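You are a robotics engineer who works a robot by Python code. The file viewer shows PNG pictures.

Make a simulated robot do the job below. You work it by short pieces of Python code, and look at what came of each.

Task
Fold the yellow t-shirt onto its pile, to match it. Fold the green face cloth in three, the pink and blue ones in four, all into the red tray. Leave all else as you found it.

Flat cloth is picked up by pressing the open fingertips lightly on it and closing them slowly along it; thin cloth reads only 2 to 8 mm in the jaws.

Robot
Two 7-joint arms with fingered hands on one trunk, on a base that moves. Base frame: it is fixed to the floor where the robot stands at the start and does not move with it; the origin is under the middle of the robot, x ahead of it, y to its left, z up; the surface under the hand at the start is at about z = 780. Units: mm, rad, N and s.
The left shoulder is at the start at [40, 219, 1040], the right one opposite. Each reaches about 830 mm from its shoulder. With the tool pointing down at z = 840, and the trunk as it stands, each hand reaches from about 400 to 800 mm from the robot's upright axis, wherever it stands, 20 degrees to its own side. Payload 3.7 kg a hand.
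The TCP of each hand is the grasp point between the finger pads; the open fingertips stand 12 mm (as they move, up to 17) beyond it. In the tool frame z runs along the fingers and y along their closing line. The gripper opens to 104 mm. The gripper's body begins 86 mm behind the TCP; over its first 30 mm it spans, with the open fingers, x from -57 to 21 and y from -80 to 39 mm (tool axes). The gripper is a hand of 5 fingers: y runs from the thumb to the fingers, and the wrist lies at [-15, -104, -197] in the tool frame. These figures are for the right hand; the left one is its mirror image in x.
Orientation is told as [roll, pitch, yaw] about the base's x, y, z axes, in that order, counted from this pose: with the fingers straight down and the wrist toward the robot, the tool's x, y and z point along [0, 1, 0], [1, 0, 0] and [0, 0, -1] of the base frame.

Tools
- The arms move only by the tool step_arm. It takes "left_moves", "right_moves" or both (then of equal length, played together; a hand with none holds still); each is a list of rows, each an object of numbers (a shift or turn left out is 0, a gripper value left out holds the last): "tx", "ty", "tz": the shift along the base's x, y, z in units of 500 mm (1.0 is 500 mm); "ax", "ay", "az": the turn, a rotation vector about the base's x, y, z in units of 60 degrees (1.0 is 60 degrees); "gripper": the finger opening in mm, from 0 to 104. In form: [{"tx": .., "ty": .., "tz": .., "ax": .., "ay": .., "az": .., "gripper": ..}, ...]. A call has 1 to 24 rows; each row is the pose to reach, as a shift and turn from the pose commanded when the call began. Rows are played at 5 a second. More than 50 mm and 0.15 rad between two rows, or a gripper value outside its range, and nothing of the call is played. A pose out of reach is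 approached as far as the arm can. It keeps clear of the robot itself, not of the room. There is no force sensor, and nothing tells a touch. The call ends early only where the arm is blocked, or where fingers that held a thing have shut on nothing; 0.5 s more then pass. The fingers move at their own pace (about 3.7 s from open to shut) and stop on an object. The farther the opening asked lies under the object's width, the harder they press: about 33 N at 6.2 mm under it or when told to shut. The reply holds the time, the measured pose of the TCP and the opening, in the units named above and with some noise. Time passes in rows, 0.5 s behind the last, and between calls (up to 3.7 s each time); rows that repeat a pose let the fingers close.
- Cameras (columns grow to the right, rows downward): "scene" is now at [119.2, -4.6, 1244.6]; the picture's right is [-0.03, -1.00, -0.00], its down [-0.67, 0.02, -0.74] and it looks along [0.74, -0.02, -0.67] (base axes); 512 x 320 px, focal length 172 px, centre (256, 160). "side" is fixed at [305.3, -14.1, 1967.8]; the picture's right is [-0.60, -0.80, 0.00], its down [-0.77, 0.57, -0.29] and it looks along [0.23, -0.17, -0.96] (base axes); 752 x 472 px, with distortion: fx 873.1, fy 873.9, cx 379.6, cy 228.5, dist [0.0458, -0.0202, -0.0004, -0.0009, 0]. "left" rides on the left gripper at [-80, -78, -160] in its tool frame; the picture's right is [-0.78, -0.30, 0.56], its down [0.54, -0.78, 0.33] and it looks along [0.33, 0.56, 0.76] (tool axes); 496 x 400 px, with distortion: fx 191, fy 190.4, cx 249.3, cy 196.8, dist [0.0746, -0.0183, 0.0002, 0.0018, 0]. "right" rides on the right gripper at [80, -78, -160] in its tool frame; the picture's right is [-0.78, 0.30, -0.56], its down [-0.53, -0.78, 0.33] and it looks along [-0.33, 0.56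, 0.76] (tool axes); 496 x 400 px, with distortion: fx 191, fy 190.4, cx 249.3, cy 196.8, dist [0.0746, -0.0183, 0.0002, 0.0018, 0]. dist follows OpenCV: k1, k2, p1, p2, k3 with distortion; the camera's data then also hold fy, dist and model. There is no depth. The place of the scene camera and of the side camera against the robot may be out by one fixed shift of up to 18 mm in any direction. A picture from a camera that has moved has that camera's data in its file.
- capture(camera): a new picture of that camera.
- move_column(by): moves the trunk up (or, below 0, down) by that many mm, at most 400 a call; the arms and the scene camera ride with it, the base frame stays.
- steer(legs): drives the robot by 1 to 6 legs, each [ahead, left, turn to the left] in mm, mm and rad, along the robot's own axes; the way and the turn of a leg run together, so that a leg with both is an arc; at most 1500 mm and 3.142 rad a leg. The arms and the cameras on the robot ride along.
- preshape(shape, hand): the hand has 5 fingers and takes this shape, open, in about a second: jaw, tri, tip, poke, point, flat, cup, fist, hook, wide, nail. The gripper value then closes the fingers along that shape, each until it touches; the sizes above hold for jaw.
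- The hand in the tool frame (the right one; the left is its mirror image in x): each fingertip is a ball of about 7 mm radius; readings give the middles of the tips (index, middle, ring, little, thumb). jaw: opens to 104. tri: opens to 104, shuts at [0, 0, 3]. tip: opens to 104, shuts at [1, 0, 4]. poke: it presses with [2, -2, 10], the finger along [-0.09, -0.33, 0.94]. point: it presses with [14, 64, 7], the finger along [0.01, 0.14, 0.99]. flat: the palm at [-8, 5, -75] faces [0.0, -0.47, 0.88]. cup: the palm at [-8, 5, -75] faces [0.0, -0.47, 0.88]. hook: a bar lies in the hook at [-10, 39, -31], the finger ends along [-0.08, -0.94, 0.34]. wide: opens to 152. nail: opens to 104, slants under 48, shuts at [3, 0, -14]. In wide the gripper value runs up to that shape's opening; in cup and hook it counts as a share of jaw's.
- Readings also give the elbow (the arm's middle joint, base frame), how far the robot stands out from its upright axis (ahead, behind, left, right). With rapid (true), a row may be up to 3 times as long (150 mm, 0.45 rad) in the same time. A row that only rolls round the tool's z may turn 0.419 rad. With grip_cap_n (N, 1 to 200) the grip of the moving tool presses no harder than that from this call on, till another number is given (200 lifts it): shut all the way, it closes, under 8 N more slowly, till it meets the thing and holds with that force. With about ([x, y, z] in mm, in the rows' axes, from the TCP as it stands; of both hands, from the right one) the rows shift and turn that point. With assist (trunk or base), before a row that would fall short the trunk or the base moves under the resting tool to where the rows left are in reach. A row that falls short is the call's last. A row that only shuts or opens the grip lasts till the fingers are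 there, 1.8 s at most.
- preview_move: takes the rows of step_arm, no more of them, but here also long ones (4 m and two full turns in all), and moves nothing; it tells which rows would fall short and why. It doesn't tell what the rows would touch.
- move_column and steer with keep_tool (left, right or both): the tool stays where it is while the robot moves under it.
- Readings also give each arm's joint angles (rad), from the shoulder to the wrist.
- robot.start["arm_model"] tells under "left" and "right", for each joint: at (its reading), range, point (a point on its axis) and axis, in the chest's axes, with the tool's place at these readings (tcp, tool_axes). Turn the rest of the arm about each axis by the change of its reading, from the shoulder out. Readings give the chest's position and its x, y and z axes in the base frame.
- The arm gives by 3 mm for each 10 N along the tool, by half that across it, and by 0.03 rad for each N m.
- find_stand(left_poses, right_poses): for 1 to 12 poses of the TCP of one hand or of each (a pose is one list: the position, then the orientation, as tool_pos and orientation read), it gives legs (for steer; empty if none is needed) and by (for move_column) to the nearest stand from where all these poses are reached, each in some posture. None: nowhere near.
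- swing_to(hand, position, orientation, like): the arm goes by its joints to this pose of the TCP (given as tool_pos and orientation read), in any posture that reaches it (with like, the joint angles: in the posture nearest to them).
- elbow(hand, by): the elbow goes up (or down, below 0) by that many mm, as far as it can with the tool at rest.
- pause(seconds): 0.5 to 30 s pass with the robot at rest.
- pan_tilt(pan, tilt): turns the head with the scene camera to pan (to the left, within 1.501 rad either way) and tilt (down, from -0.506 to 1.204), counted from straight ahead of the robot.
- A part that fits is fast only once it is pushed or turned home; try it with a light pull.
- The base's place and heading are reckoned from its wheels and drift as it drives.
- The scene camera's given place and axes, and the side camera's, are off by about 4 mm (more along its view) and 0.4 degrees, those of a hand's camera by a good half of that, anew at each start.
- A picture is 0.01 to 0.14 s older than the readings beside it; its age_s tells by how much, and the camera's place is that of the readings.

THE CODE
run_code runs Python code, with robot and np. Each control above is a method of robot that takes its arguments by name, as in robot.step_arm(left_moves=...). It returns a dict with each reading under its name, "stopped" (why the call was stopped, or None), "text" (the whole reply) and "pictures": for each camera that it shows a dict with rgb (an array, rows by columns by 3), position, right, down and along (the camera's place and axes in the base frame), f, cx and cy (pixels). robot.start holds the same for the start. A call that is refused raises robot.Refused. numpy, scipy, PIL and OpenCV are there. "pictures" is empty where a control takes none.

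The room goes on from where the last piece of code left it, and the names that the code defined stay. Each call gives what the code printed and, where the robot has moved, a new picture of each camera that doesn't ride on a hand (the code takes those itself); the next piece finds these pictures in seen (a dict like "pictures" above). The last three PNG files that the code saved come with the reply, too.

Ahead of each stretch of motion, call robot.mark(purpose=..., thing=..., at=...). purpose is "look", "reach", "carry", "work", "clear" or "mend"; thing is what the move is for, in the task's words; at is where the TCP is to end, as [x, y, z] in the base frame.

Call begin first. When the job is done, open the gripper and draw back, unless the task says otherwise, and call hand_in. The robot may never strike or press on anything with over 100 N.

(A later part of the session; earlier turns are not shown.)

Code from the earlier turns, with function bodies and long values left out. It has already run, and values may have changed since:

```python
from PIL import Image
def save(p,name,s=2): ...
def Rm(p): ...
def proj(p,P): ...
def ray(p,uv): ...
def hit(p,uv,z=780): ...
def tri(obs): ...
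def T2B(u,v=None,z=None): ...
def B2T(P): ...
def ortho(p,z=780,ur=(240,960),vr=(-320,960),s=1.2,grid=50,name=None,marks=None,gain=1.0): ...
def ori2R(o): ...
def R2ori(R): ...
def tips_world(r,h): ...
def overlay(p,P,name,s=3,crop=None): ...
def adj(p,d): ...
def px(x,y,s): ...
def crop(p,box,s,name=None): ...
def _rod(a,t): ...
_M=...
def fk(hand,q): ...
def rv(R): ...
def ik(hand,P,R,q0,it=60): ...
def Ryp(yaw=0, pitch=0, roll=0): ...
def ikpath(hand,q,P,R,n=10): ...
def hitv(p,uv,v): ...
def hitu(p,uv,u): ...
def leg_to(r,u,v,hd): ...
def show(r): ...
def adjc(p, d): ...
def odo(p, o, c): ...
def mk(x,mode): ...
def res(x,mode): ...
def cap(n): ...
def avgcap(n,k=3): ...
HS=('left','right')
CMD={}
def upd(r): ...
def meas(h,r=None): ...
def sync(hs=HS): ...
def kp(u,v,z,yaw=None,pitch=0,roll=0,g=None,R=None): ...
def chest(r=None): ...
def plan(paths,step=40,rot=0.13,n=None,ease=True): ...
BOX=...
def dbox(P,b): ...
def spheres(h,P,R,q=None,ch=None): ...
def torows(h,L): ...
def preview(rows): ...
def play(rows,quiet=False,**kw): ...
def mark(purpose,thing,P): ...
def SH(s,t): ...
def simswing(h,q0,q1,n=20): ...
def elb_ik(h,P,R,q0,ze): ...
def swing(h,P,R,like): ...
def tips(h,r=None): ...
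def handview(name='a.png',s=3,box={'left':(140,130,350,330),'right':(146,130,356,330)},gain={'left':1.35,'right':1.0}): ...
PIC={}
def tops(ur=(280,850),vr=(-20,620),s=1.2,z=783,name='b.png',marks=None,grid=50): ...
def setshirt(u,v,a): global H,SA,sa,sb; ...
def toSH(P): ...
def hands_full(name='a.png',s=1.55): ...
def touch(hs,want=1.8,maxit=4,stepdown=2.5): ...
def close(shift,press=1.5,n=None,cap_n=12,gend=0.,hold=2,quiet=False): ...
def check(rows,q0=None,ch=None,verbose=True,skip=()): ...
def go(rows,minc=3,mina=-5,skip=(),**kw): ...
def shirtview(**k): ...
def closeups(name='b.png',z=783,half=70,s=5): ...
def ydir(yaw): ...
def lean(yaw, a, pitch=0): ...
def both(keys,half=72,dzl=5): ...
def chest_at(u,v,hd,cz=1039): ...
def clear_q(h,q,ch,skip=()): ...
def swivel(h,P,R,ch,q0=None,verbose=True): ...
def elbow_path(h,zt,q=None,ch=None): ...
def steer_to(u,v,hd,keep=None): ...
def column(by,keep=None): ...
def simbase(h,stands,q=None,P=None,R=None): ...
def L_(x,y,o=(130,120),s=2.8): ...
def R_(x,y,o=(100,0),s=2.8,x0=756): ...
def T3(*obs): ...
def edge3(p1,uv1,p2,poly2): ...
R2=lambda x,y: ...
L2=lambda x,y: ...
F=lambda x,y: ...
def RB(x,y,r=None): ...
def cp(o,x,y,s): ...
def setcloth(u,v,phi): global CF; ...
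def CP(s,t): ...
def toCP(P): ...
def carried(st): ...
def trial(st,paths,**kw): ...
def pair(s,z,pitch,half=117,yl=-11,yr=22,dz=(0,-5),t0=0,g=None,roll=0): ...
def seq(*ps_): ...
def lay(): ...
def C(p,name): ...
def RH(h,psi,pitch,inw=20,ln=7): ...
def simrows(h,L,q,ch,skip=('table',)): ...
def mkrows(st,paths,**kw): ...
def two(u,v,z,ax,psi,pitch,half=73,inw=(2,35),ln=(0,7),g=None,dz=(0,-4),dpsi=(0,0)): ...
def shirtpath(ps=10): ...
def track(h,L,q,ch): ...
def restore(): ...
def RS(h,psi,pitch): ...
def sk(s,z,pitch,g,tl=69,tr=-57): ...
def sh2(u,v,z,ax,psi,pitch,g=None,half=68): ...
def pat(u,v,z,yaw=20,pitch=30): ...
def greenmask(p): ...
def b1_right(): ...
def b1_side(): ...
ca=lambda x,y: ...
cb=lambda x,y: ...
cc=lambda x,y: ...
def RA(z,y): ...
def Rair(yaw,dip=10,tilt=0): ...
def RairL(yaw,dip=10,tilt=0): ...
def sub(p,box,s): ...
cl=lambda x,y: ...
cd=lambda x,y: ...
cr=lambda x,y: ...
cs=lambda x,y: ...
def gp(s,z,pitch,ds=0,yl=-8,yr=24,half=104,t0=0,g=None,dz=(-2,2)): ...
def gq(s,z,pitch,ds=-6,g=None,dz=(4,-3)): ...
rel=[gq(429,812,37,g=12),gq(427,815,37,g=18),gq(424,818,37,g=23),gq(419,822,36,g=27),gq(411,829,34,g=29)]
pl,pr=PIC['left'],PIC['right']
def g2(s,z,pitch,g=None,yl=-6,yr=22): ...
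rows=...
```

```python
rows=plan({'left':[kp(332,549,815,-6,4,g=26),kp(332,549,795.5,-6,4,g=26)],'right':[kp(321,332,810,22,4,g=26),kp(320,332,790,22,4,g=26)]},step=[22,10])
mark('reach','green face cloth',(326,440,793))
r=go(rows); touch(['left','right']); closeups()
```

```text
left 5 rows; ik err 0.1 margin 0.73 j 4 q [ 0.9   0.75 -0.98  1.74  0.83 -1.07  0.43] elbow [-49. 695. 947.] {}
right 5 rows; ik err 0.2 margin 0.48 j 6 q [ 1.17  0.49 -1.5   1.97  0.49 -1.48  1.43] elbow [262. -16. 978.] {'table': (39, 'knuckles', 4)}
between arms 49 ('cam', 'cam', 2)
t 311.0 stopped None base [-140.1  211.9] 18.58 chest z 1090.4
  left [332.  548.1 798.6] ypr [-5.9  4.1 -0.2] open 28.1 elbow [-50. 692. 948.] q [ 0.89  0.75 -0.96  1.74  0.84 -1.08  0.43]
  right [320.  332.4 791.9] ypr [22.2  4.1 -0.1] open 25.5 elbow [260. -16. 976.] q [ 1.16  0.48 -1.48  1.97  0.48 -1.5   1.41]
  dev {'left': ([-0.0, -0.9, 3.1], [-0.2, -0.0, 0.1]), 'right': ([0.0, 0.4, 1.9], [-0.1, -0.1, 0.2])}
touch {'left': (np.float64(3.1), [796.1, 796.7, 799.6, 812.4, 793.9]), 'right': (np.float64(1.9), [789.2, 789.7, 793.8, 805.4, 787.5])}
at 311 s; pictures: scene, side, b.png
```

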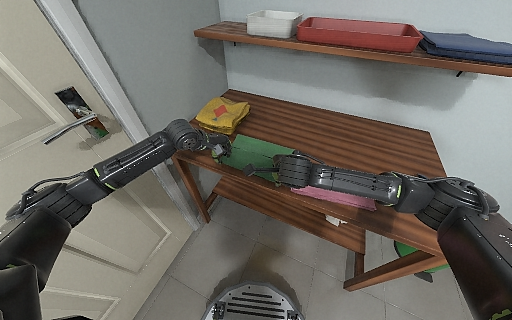

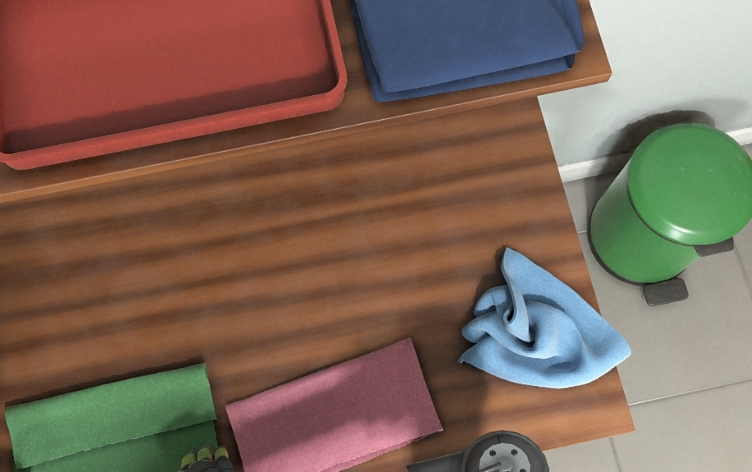

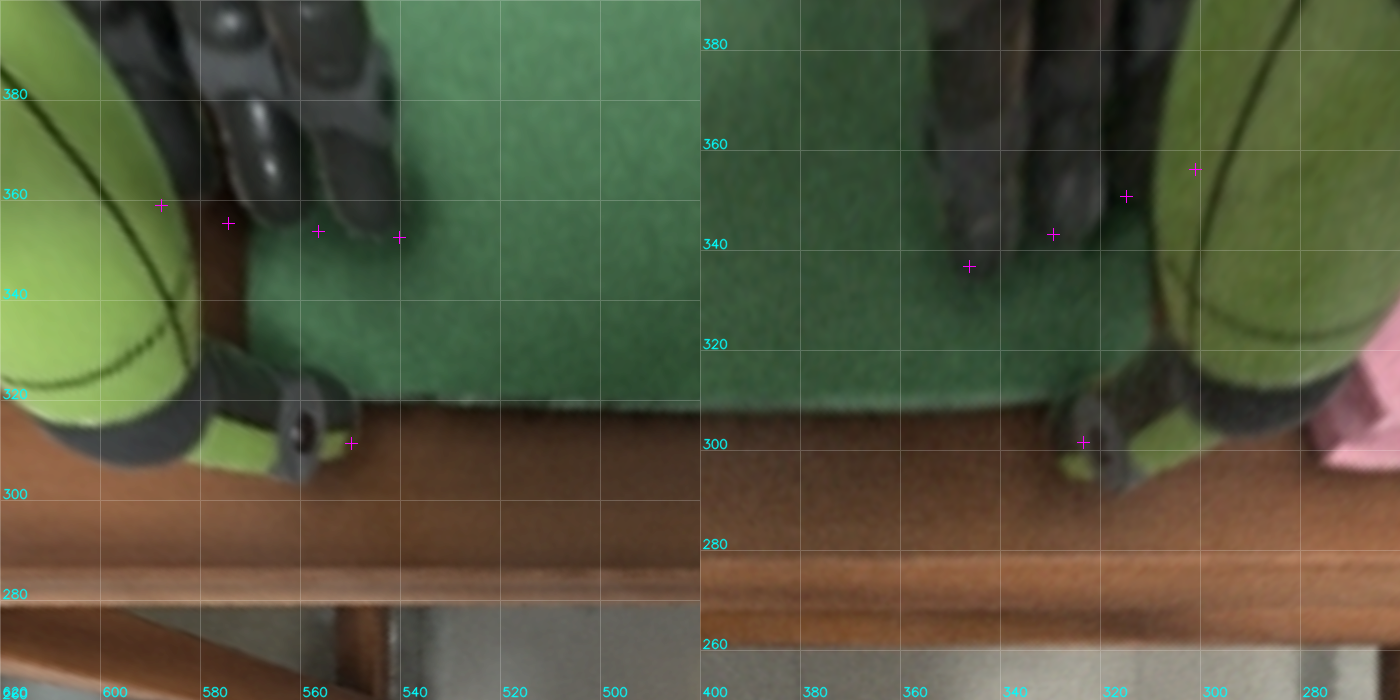

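```python
r=close({'left':8,'right':8},press=1.8)
handview()
```

```text
t 313.3 stopped None base [-140.1  211.9] 18.58 chest z 1089.4
  left [339.9 547.6 798.5] ypr [-5.9  4.  -0.2] open 8.4 elbow [-43. 689. 947.] q [ 0.91  0.73 -0.97  1.71  0.84 -1.08  0.41]
  right [327.  334.6 790.8] ypr [22.3  4.2 -0.2] open 6.1 elbow [263. -15. 980.] q [ 1.18  0.48 -1.5   1.95  0.5  -1.47  1.41]
  dev {'left': ([-0.0, -0.6, 1.7], [-0.2, 0.0, 0.1]), 'right': ([-0.4, -0.4, 0.7], [-0.1, -0.3, 0.3])}
left opening 8.4 [[-5.3, 10.5, 3.1], [10.0, 8.8, 2.2], [28.0, 5.7, 0.1], [42.4, 8.7, -12.0], [-1.2, -5.2, 1.5]]
right opening 6.1 [[6.4, 9.8, 3.8], [-11.3, 8.5, 2.4], [-27.9, 5.8, -0.9], [-43.0, 7.8, -11.8], [0.3, -3.2, 1.3]]
at 313 s; pictures: scene, side, a.png
```

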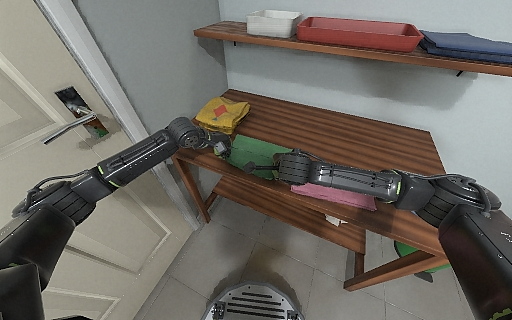

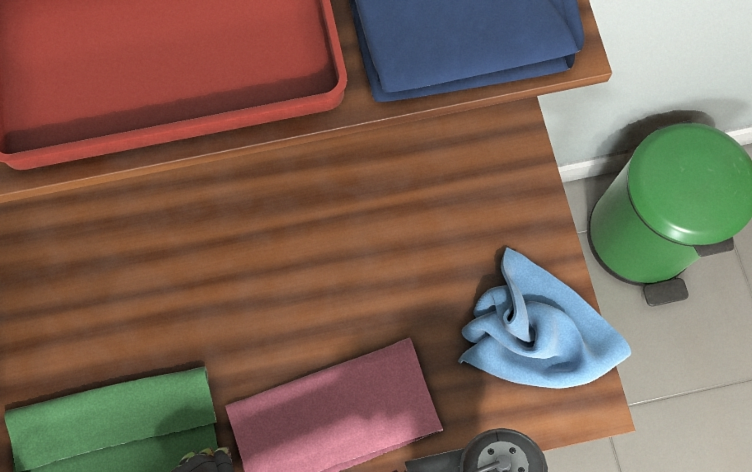

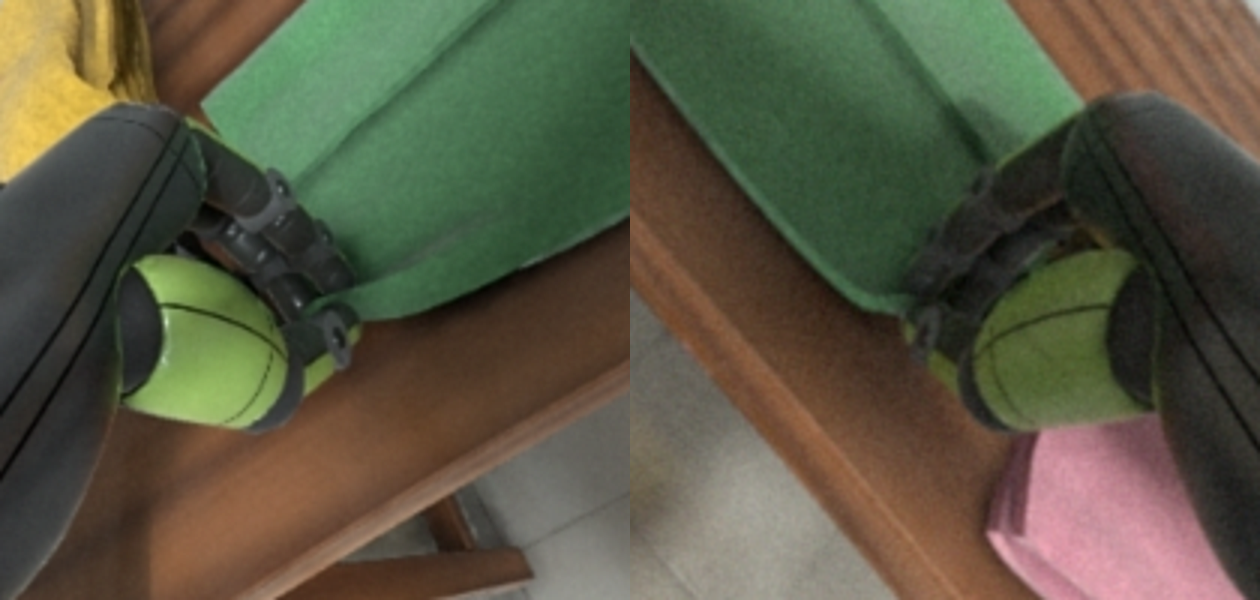

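```python
def g3(ul,ur,z,pitch,g=None): return {'left':kp(ul,548,z+4,-6,pitch,g=g),'right':kp(ur,333,z-3,22,pitch,g=g)}
rows=plan(seq(g3(364,352,820,3),g3(398,390,838,-2),g3(432,427,832,-8),g3(453,449,818,-12)),step=16)
mark('work','green face cloth',(451,440,818))
r=go(rows)
tops((340,540),(280,600),2.6,792,name='b.png')
handview()
```

```text
left 9 rows; ik err 0.1 margin 0.61 j 2 q [ 1.3   0.21 -1.03  0.74  1.04 -1.24 -0.  ] elbow [ 101.  582. 1015.] {}
right 9 rows; ik err 0.0 margin 0.55 j 6 q [ 1.33  0.36 -1.37  1.27  0.99 -1.32  0.86] elbow [ 277.   29. 1022.] {}
between arms 25 ('cam', 'cam', 8)
t 316.3 stopped None base [-140.1  211.9] 18.58 chest z 1089.3
  left [453.7 547.5 822. ] ypr [ -6.1 -11.9   0.2] open 8.7 elbow [  99.  584. 1013.] q [ 1.29  0.22 -1.02  0.77  1.02 -1.25  0.01]
  right [449.7 332.1 814.2] ypr [ 22.3 -11.9  -0.1] open 6.1 elbow [ 277.   25. 1020.] q [ 1.33  0.36 -1.36  1.29  0.98 -1.33  0.86]
  dev {'left': ([0.7, -0.5, 0.0], [0.2, -0.1, -0.2]), 'right': ([0.7, -0.9, -0.8], [-0.1, -0.1, 0.3])}
at 316 s; pictures: scene, side, b.png, a.png
```

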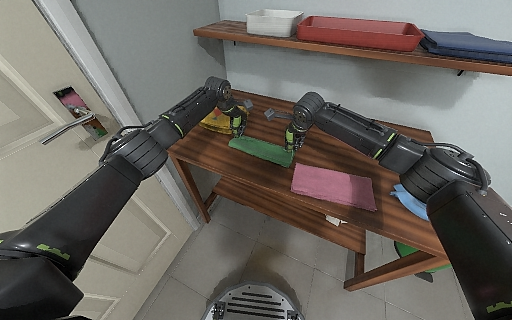

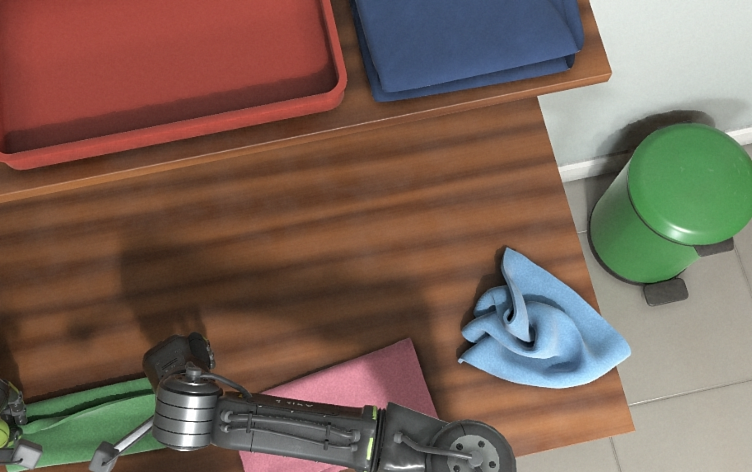

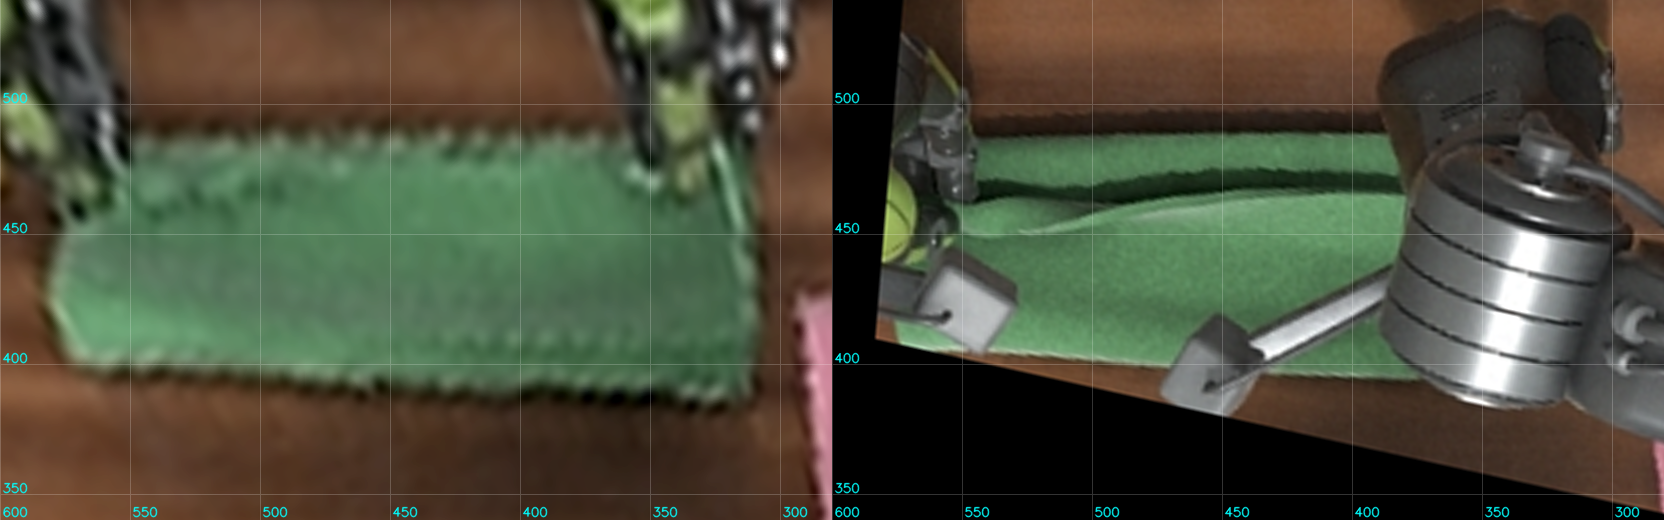

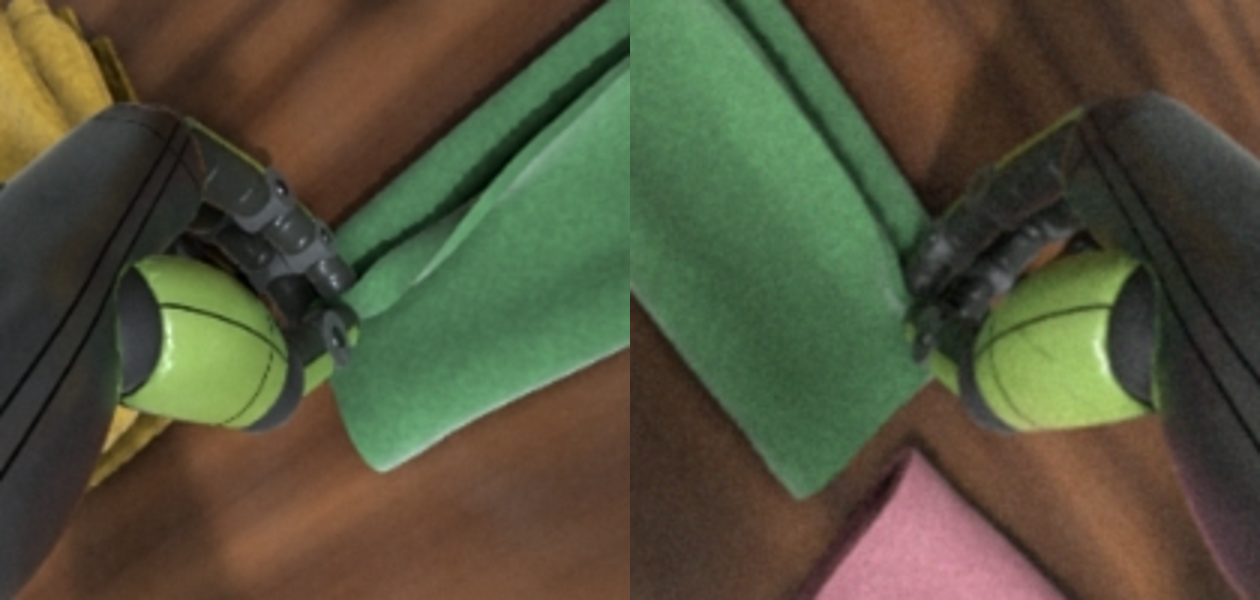

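```python
rel=[g3(456,458,817,-12,0),g3(459,466,816,-12,0),g3(461,468,816,-11,12),g3(465,472,816,-9,17),g3(470,477,817,-6,22),g3(479,485,818,-2,24),g3(489,494,819,2,25),g3(499,502,821,6,26),g3(505,506,834,9,28)]
rows={h:[p[h] for p in rel] for h in HS}
mark('work','green face cloth',(502,440,830))
r=go(rows,quiet=True)
rows=plan({'left':[kp(490,540,870,-6,10,g=32),kp(425,525,868,-6,6,g=34)],'right':[kp(490,340,864,22,10,g=32),kp(415,355,862,24,6,g=34)]},step=30)
mark('reach','green face cloth',(420,440,865))
r=go(rows)
tops((340,540),(280,600),2.6,792,name='b.png')
hands_full()
```

```text
left 9 rows; ik err 0.2 margin 0.59 j 2 q [ 1.2   0.29 -0.96  0.91  0.94 -0.91  0.05] elbow [ 82. 603. 987.] {}
right 9 rows; ik err 0.2 margin 0.69 j 6 q [ 1.29  0.45 -1.38  1.4   0.65 -1.09  1.03] elbow [ 275.   -3. 1011.] {}
between arms 23 ('cam', 'cam', 1)
left 4 rows; ik err 0.0 margin 0.75 j 2 q [ 1.15  0.5  -0.99  1.42  0.89 -1.13  0.34] elbow [ 37. 654. 981.] {}
right 4 rows; ik err 0.0 margin 0.65 j 6 q [ 1.3   0.45 -1.36  1.7   0.67 -1.36  1.15] elbow [ 277.    0. 1017.] {}
between arms 11 ('cam', 'cam', 3)
t 320.3 stopped None base [-140.  212.] 18.58 chest z 1088.6
  left [425.  524.7 868.1] ypr [-5.8  6.2  0.3] open 33.8 elbow [ 35. 652. 980.] q [ 1.14  0.5  -0.98  1.44  0.88 -1.14  0.35]
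  right [415.6 354.6 861.6] ypr [24.   6.1 -0.1] open 35.7 elbow [ 276.   -2. 1019.] q [ 1.31  0.45 -1.37  1.7   0.67 -1.36  1.15]
  dev {'left': ([-0.0, -0.3, 0.1], [0.3, -0.2, 0.2]), 'right': ([0.6, -0.4, -0.4], [-0.1, -0.2, 0.0])}
at 320 s; pictures: scene, side, b.png, a.png
```

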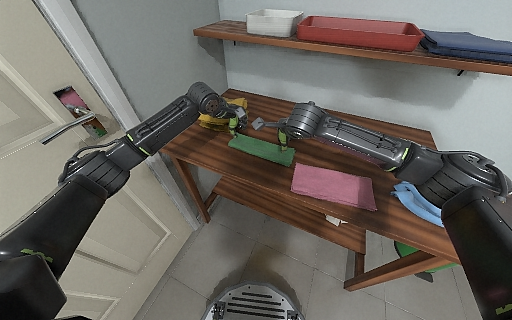

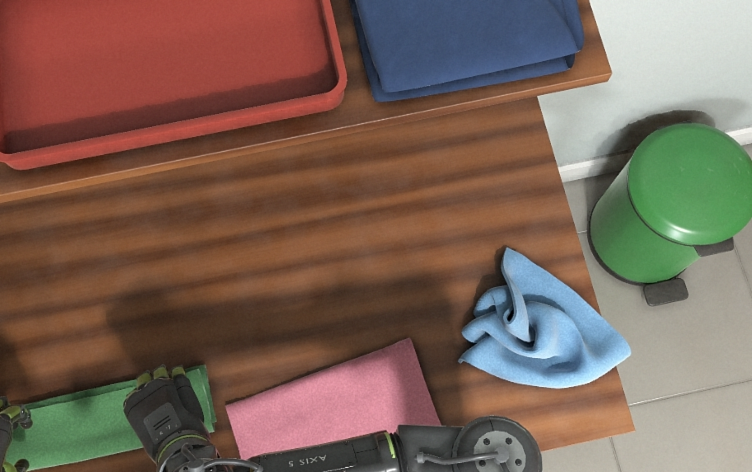

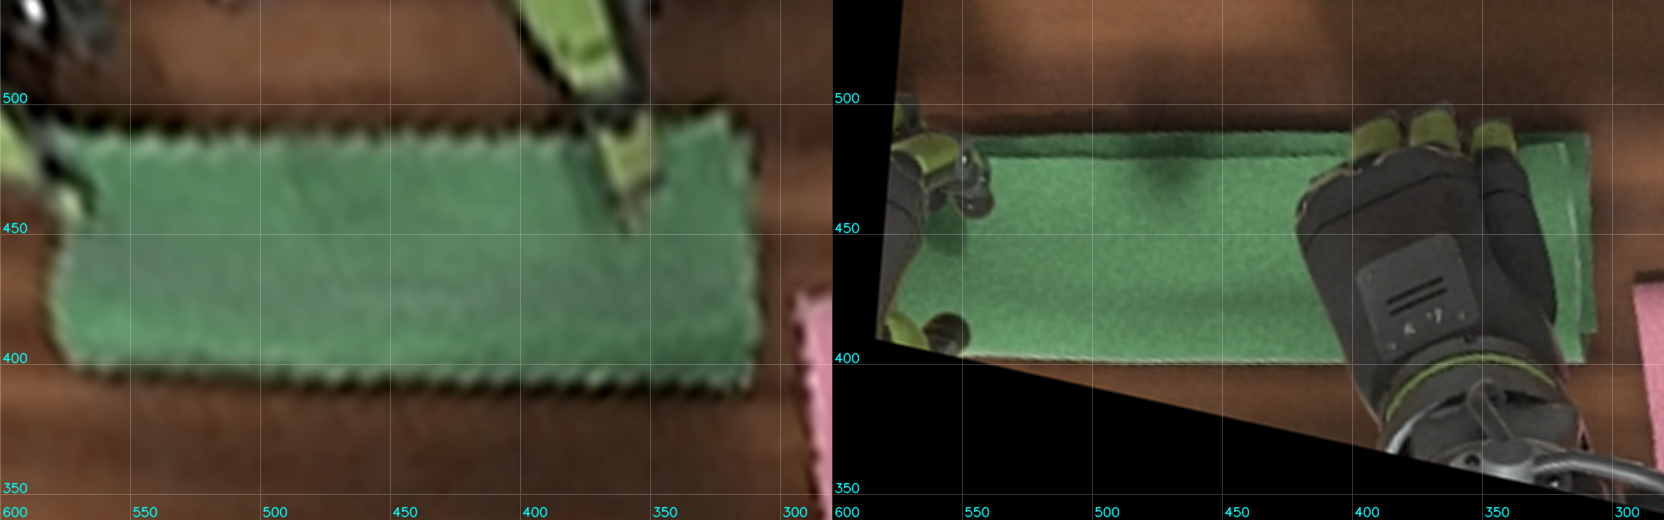

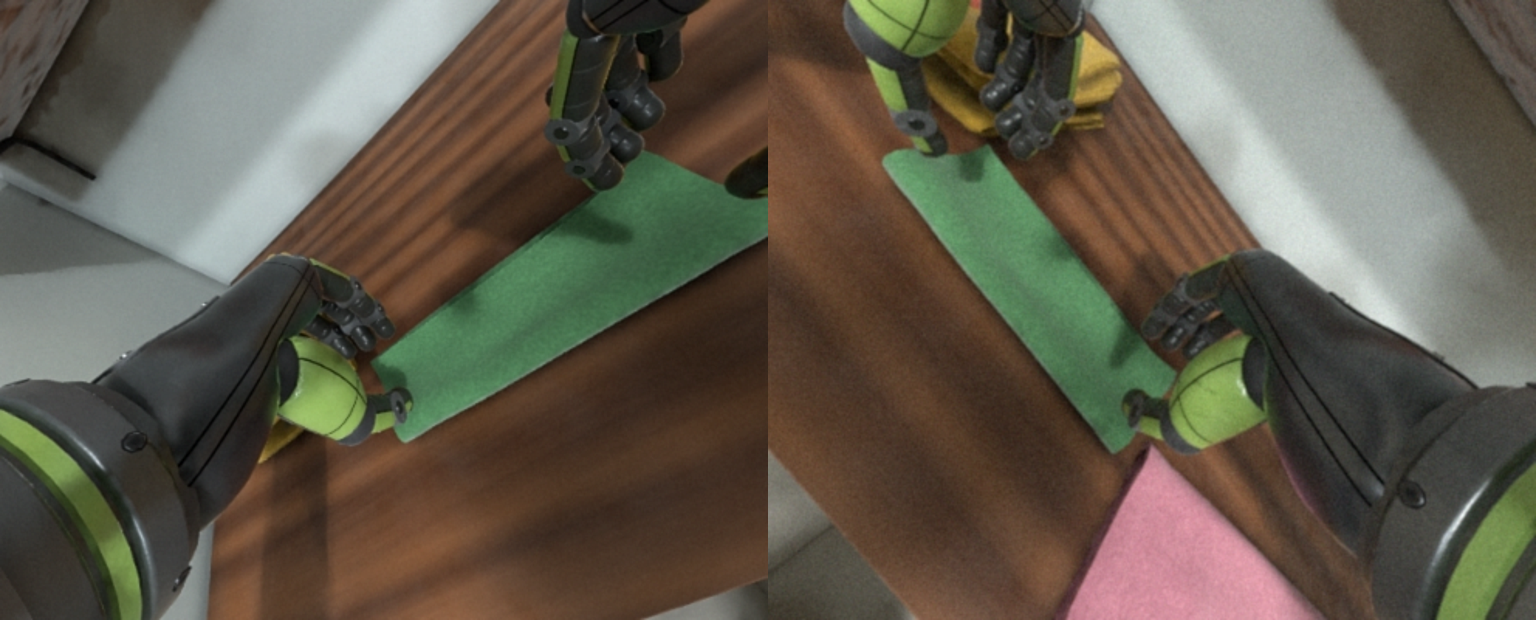

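```python
pd=avgcap('side',3); ps=avgcap('scene',3)
a=ortho(pd,1123,(620,900),(40,460),1.9); b=ortho(pd,1186,(620,900),(40,460),1.9)
Image.fromarray(np.hstack([a,b])).save('a.png')
crop(ps,(285,5,440,70),10,'b.png')
```

```text
at 320 s; pictures: a.png, b.png
```

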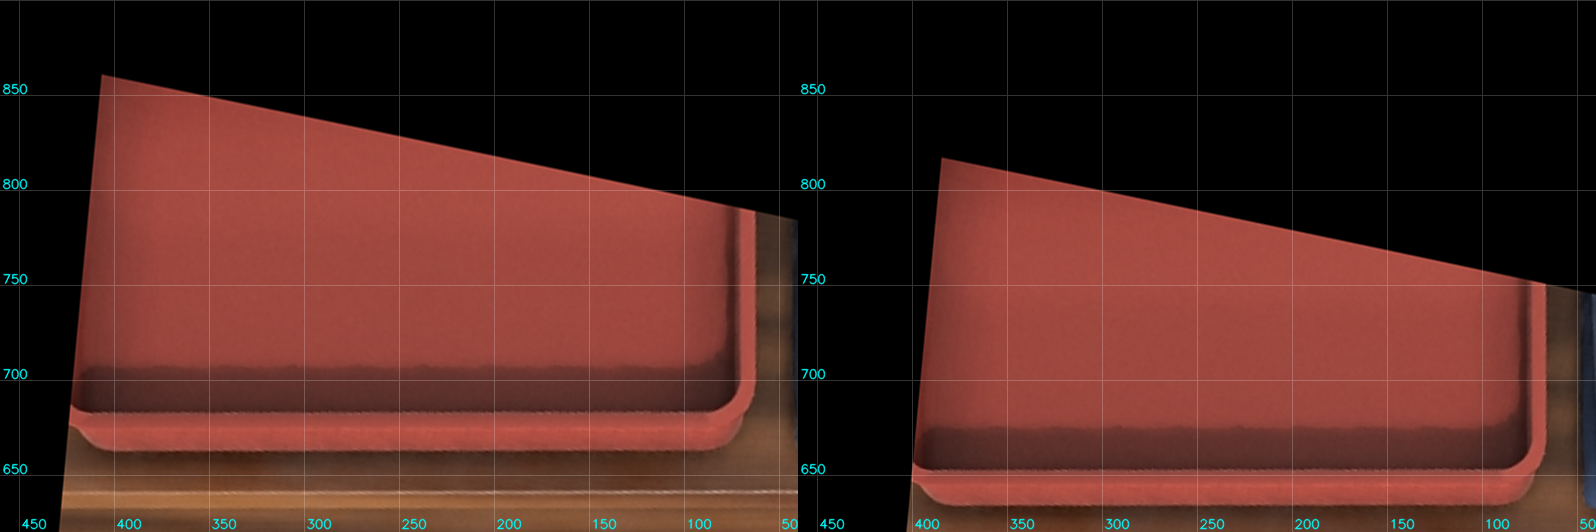

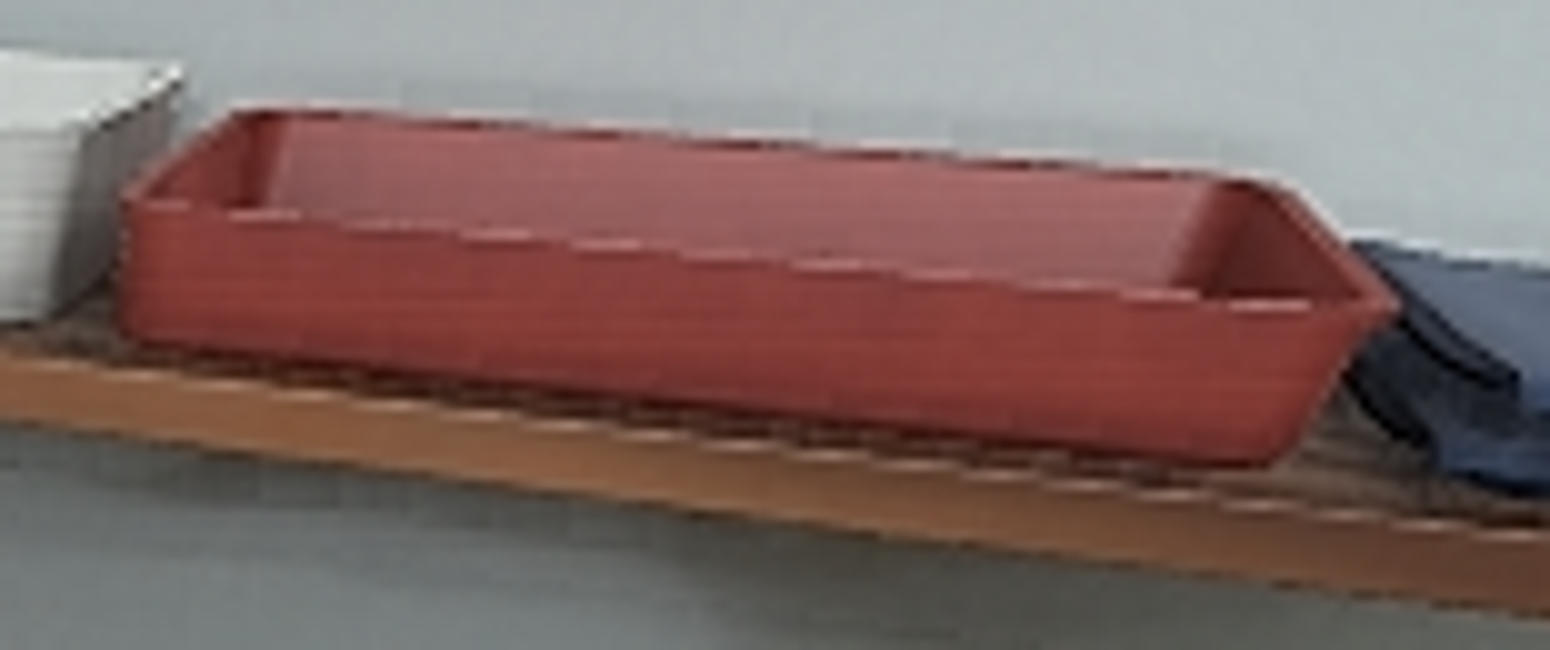

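```python
cs=lambda x,y: cp((285,5),x,y,10)
for z in (1170,1176,1182,1188):
    print(z,'near rim',B2T(hit(ps,cs(700,250),z)).round(),'far rim',B2T(hit(ps,cs(700,143),z)).round(),'NL',B2T(hit(ps,cs(122,203),z)).round(),'NR',B2T(hit(ps,cs(1395,305),z)).round(),'FL',B2T(hit(ps,cs(240,110),z)).round(),'FR',B2T(hit(ps,cs(1270,180),z)).round(), 'side near inner',round(284+(653-284)*(1956-z)/(1956-1186)))
print('bottom',[B2T(hit(ps,cs(*p_),1119)).round() for p_ in ((125,335),(700,405),(1270,468))],'shelf top edge',B2T(hit(ps,cs(700,432),1119)).round())
print(B2T(ps['position']))
```

```text
1170 near rim [ 597.  246. 1170.] far rim [ 777.  254. 1170.] NL [ 589.  403. 1170.] NR [ 608.   86. 1170.] FL [ 773.  408. 1170.] FR [ 789.   88. 1170.] side near inner 661
1176 near rim [ 559.  247. 1176.] far rim [ 728.  255. 1176.] NL [ 551.  394. 1176.] NR [ 569.   96. 1176.] FL [ 724.  399. 1176.] FR [ 739.   98. 1176.] side near inner 658
1182 near rim [ 521.  248. 1182.] far rim [ 679.  255. 1182.] NL [ 513.  385. 1182.] NR [ 530.  107. 1182.] FL [ 675.  390. 1182.] FR [ 689.  108. 1182.] side near inner 655
1188 near rim [ 483.  248. 1188.] far rim [ 629.  255. 1188.] NL [ 475.  376. 1188.] NR [ 491.  117. 1188.] FL [ 626.  381. 1188.] FR [ 639.  119. 1188.] side near inner 652
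bottom [array([ 683.,  417., 1119.]), array([ 677.,  229., 1119.]), array([ 680.,   73., 1119.])] shelf top edge [ 645.  228. 1119.]
[ -32.17  257.18 1268.61]
at 320 s; pictures: none, as the robot has not moved
```

```python
BOX['tray']=((655,66,1119),(852,421,1163)); BOX['white']=((660,430,1119),(885,620,1200))
pl,pr=PIC['left'],PIC['right']
Image.fromarray(np.hstack([ortho(pl,795,(370,520),(440,600),4,gain=1.4,grid=20),ortho(pr,795,(370,520),(290,450),4,gain=1.1,grid=20)])).save('b.png')
for cz in (1090,1160,1220):
  for st in ((85,245,0),(60,245,0)):
    ch=chest_at(*st,cz); out=[]
    for h,v_,yw in (('left',329,-14),('right',159,20)):
        q=np.array([1.3,.6,-1,1.8,.9,-1.4,.8]); 
        for P_,pt in (((560,v_,1200),15),((690,v_,1250),5),((745,v_,1145),-8),((770,v_,1150),0)):
            q,e,er=ikpath(h,q,ch[1].T@(np.array(P_,float)-ch[0]),ch[1].T@Ryp(yw,pt),6)
            out.append((round(e+100*er),round(float(np.minimum(q-_M[h]['lo'],_M[h]['hi']-q).min()),2)))
    print(cz,st,out)
```

```text
1090 (85, 245, 0) [(0, 0.16), (0, 0.32), (6, 0.24), (0, 0.19), (0, 0.23), (0, 0.35), (7, 0.23), (1, 0.1)]
1090 (60, 245, 0) [(0, 0.21), (0, 0.4), (23, 0.14), (20, 0.27), (0, 0.27), (0, 0.42), (24, 0.13), (20, 0.16)]
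1160 (85, 245, 0) [(0, 0.22), (0, 0.35), (0, 0.45), (0, 0.53), (0, 0.3), (0, 0.38), (0, 0.47), (0, 0.55)]
1160 (60, 245, 0) [(0, 0.27), (0, 0.41), (2, 0.12), (0, 0.29), (0, 0.35), (0, 0.43), (4, 0.17), (0, 0.21)]
1220 (85, 245, 0) [(0, 0.28), (0, 0.39), (0, 0.5), (0, 0.6), (0, 0.38), (0, 0.44), (0, 0.52), (0, 0.62)]
1220 (60, 245, 0) [(0, 0.34), (0, 0.45), (0, 0.46), (0, 0.5), (0, 0.43), (0, 0.48), (0, 0.47), (0, 0.51)]
at 320 s; pictures: b.png
```

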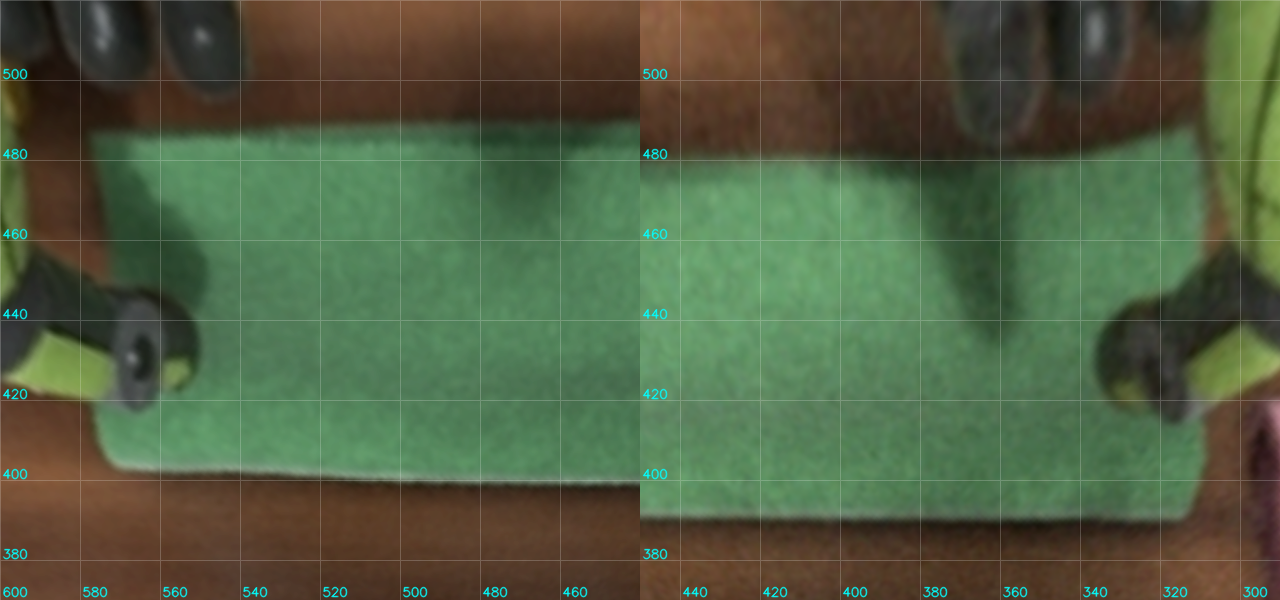

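```python
rows=plan({'left':[kp(468,530,835,-10,-8,g=29),kp(474,530,801,-10,-11,g=29)],'right':[kp(465,356,828,25,-8,g=29),kp(471,356,794.5,25,-11,g=29)]},step=[26,12])
mark('reach','green face cloth',(472,443,798))
r=go(rows,mina=-10); touch(['left','right']); closeups(z=792)
```

```text
left 6 rows; ik err 0.1 margin 0.49 j 4 q [ 1.32  0.09 -1.04  0.52  1.08 -1.14 -0.15] elbow [ 119.  549. 1019.] {}
right 6 rows; ik err 0.2 margin 0.66 j 2 q [ 1.31  0.26 -1.36  1.09  0.98 -1.23  0.74] elbow [ 274.   59. 1013.] {'table': (39, 'knuckles', 5)}
between arms -6 ('cam', 'cam', 5)
t 322.0 stopped None base [-140.1  211.9] 18.58 chest z 1088.5
  left [474.5 529.  802.9] ypr [-10.2 -10.7  -0.1] open 28.5 elbow [ 116.  551. 1018.] q [ 1.31  0.11 -1.02  0.56  1.06 -1.15 -0.15]
  right [471.8 355.8 793.9] ypr [ 25.1 -11.    0.1] open 29.6 elbow [ 273.   58. 1012.] q [ 1.31  0.26 -1.35  1.09  0.98 -1.23  0.74]
  dev {'left': ([0.5, -1.0, 1.9], [-0.1, -0.3, -0.2]), 'right': ([0.8, -0.2, -0.6], [0.1, 0.0, 0.1])}
touch {'left': (np.float64(2.1), [794.8, 795.6, 799.5, 809.9, 804.2]), 'right': (np.float64(3.5), [785.6, 785.3, 788.2, 800.4, 794.1])}
at 323 s; pictures: scene, side, b.png
```

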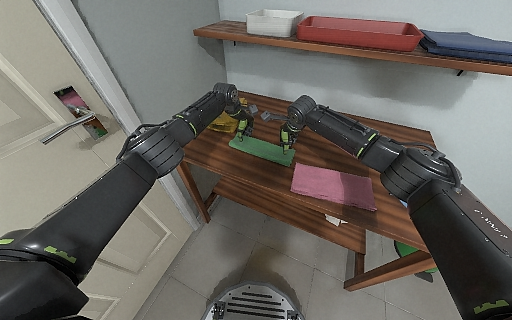

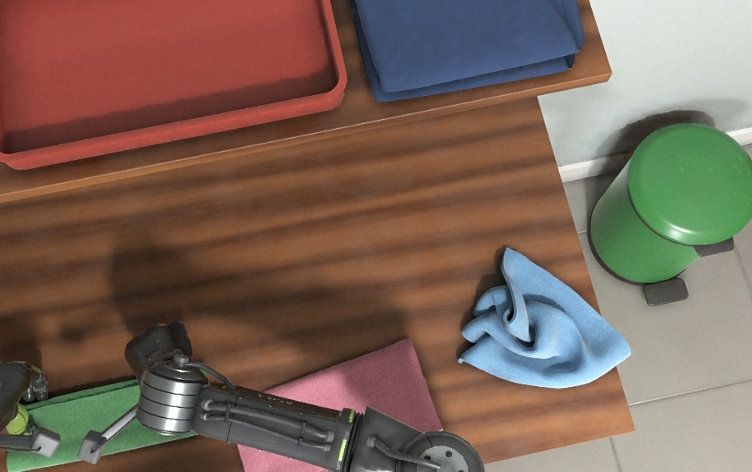

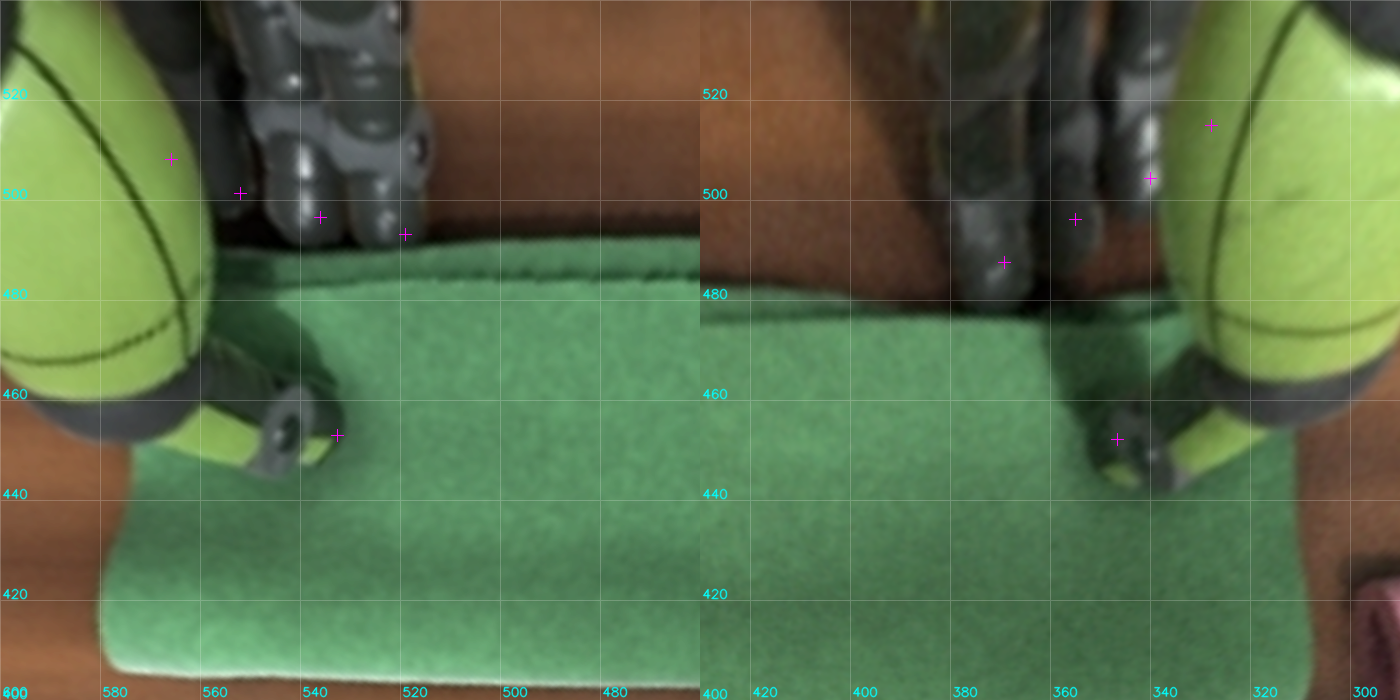

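```python
r=close({'left':-12,'right':-12},press=1.8)
handview()
def g4(u,v,z,ax,pitch,half=87,yl=-12,yr=24,g=None,dz=(3,-3)):
    a=np.radians(ax); l=np.array([-np.sin(a),np.cos(a)]); c=np.array([u,v])
    return {'left':kp(*(c+half*l),z+dz[0],ax+yl,pitch,g=g),'right':kp(*(c-half*l),z+dz[1],ax+yr,pitch,g=g)}
print(np.linalg.norm(CMD['left'][0]-CMD['right'][0]))
c_=RB(500,0); print(c_)
rows=plan(seq(g4(450,441,830,1,-8,half=89),g4(400,420,930,8,0,half=89),g4(c_[0],c_[1],1110,18.6,14,half=89,yl=-16,yr=20))); c=check(rows)
```

```text
t 326.0 stopped None base [-140.1  211.9] 18.58 chest z 1088.8
  left [463.5 530.3 803.2] ypr [-10.2 -10.6   0. ] open 13.7 elbow [ 105.  569. 1007.] q [ 1.28  0.17 -1.02  0.7   1.04 -1.18 -0.08]
  right [461.6 351.7 793.4] ypr [ 25.1 -10.6   0.3] open 11.8 elbow [ 273.   47. 1009.] q [ 1.3   0.29 -1.35  1.17  0.96 -1.25  0.78]
  dev {'left': ([1.3, -1.8, 1.9], [-0.1, -0.4, -0.2]), 'right': ([1.5, 0.8, 2.2], [0.4, -0.2, 0.1])}
left opening 13.7 [[-6.5, 13.1, 4.0], [10.9, 13.6, 3.6], [28.1, 9.9, 0.1], [42.2, 11.6, -11.7], [-1.2, -6.4, 1.2]]
right opening 11.8 [[6.1, 11.9, 4.2], [-10.7, 13.9, 4.0], [-27.9, 8.1, 1.1], [-43.5, 10.7, -11.9], [3.0, -8.4, 1.5]]
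181.4482043577748
[333.83 371.29]
left 10 rows; ik err 0.1 margin 0.24 j 6 q [ 1.53  0.51 -0.82  1.94  0.99 -1.77  0.84] elbow [  54.  664. 1090.] {}
right 10 rows; ik err 0.0 margin 0.49 j 6 q [ 1.67  0.68 -1.05  1.95  1.17 -1.52  0.85] elbow [ 269.  -72. 1126.] {}
between arms 2 ('cam', 'cam', 0)
at 326 s; pictures: scene, side, a.png
```

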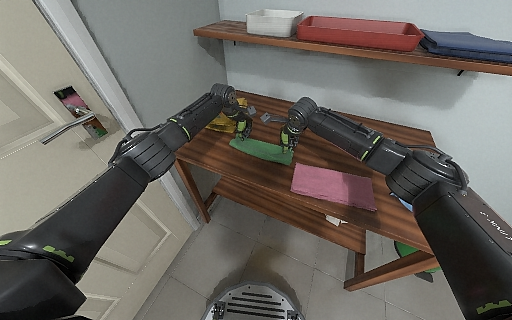

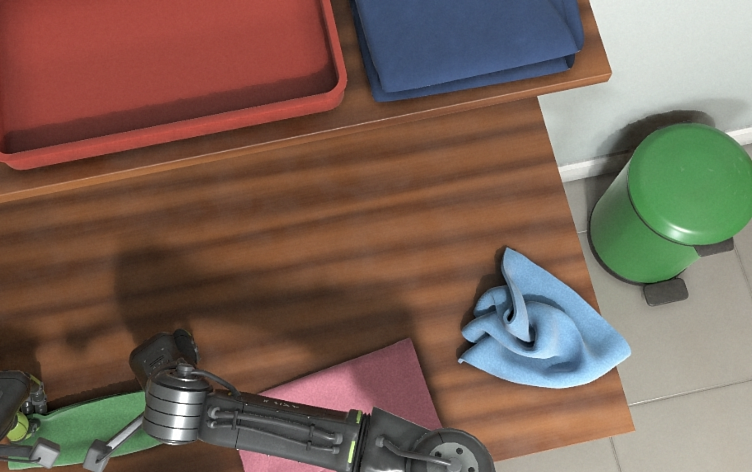

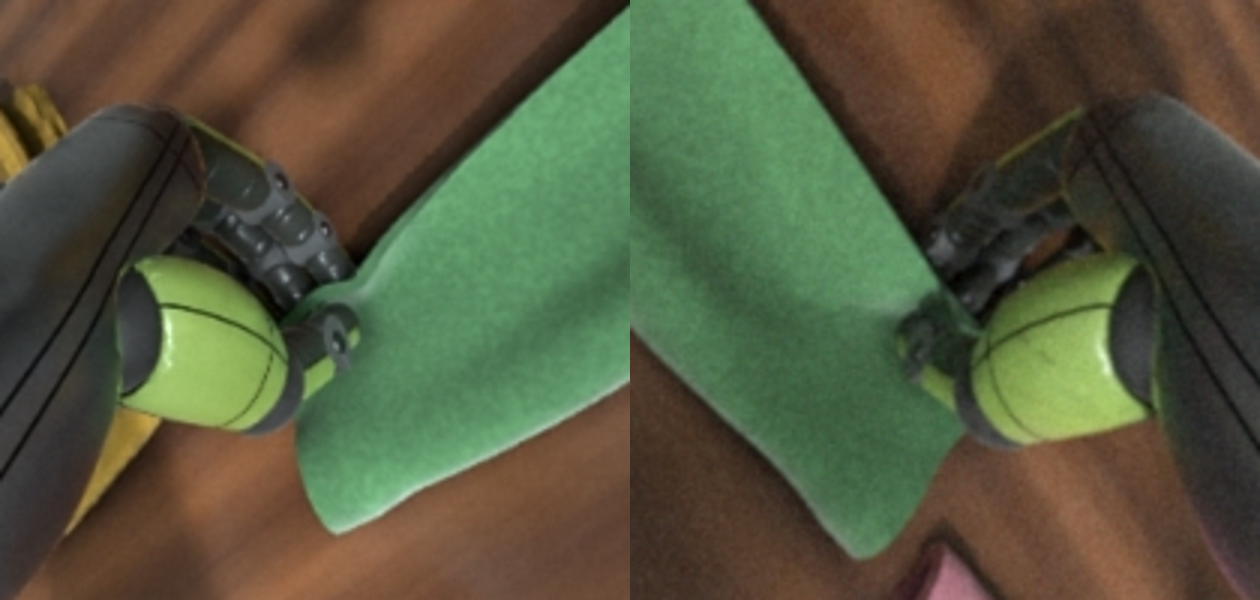

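```python
c_=RB(520,0)
rows=plan(seq(g4(452,441,828,1,-9,half=89),g4(420,425,930,8,-2,half=89),g4(c_[0],c_[1],1115,18.6,10,half=89,yl=-16,yr=20)),step=[12,30,40])
mark('carry','green face cloth',(585,244,1245))
r=go(rows,mina=-10)
ps=avgcap('scene',1); crop(ps,(170,30,370,150),6,'b.png'); hands_full()
```

```text
left 12 rows; ik err 0.1 margin 0.24 j 6 q [ 1.57  0.47 -0.84  1.79  1.02 -1.77  0.77] elbow [  63.  653. 1100.] {}
right 12 rows; ik err 0.2 margin 0.46 j 6 q [ 1.7   0.62 -1.06  1.8   1.21 -1.54  0.76] elbow [ 273.  -54. 1134.] {}
between arms 0 ('cam', 'cam', 2)
t 329.7 stopped None base [-140.1  211.9] 18.58 chest z 1089.3
  left [ 324.3  461.8 1118.7] ypr [2.4 9.8 0.2] open 11.4 elbow [  58.  655. 1108.] q [ 1.59  0.48 -0.87  1.79  1.05 -1.75  0.78]
  right [ 381.4  292.3 1111.5] ypr [38.5  9.8  0. ] open 4.2 elbow [ 272.  -55. 1137.] q [ 1.71  0.62 -1.07  1.8   1.22 -1.54  0.77]
  dev {'left': ([-0.1, -0.2, 0.7], [0.2, 0.2, -0.1]), 'right': ([0.2, -1.0, -0.5], [-0.1, 0.2, -0.1])}
at 330 s; pictures: scene, side, b.png, a.png
```

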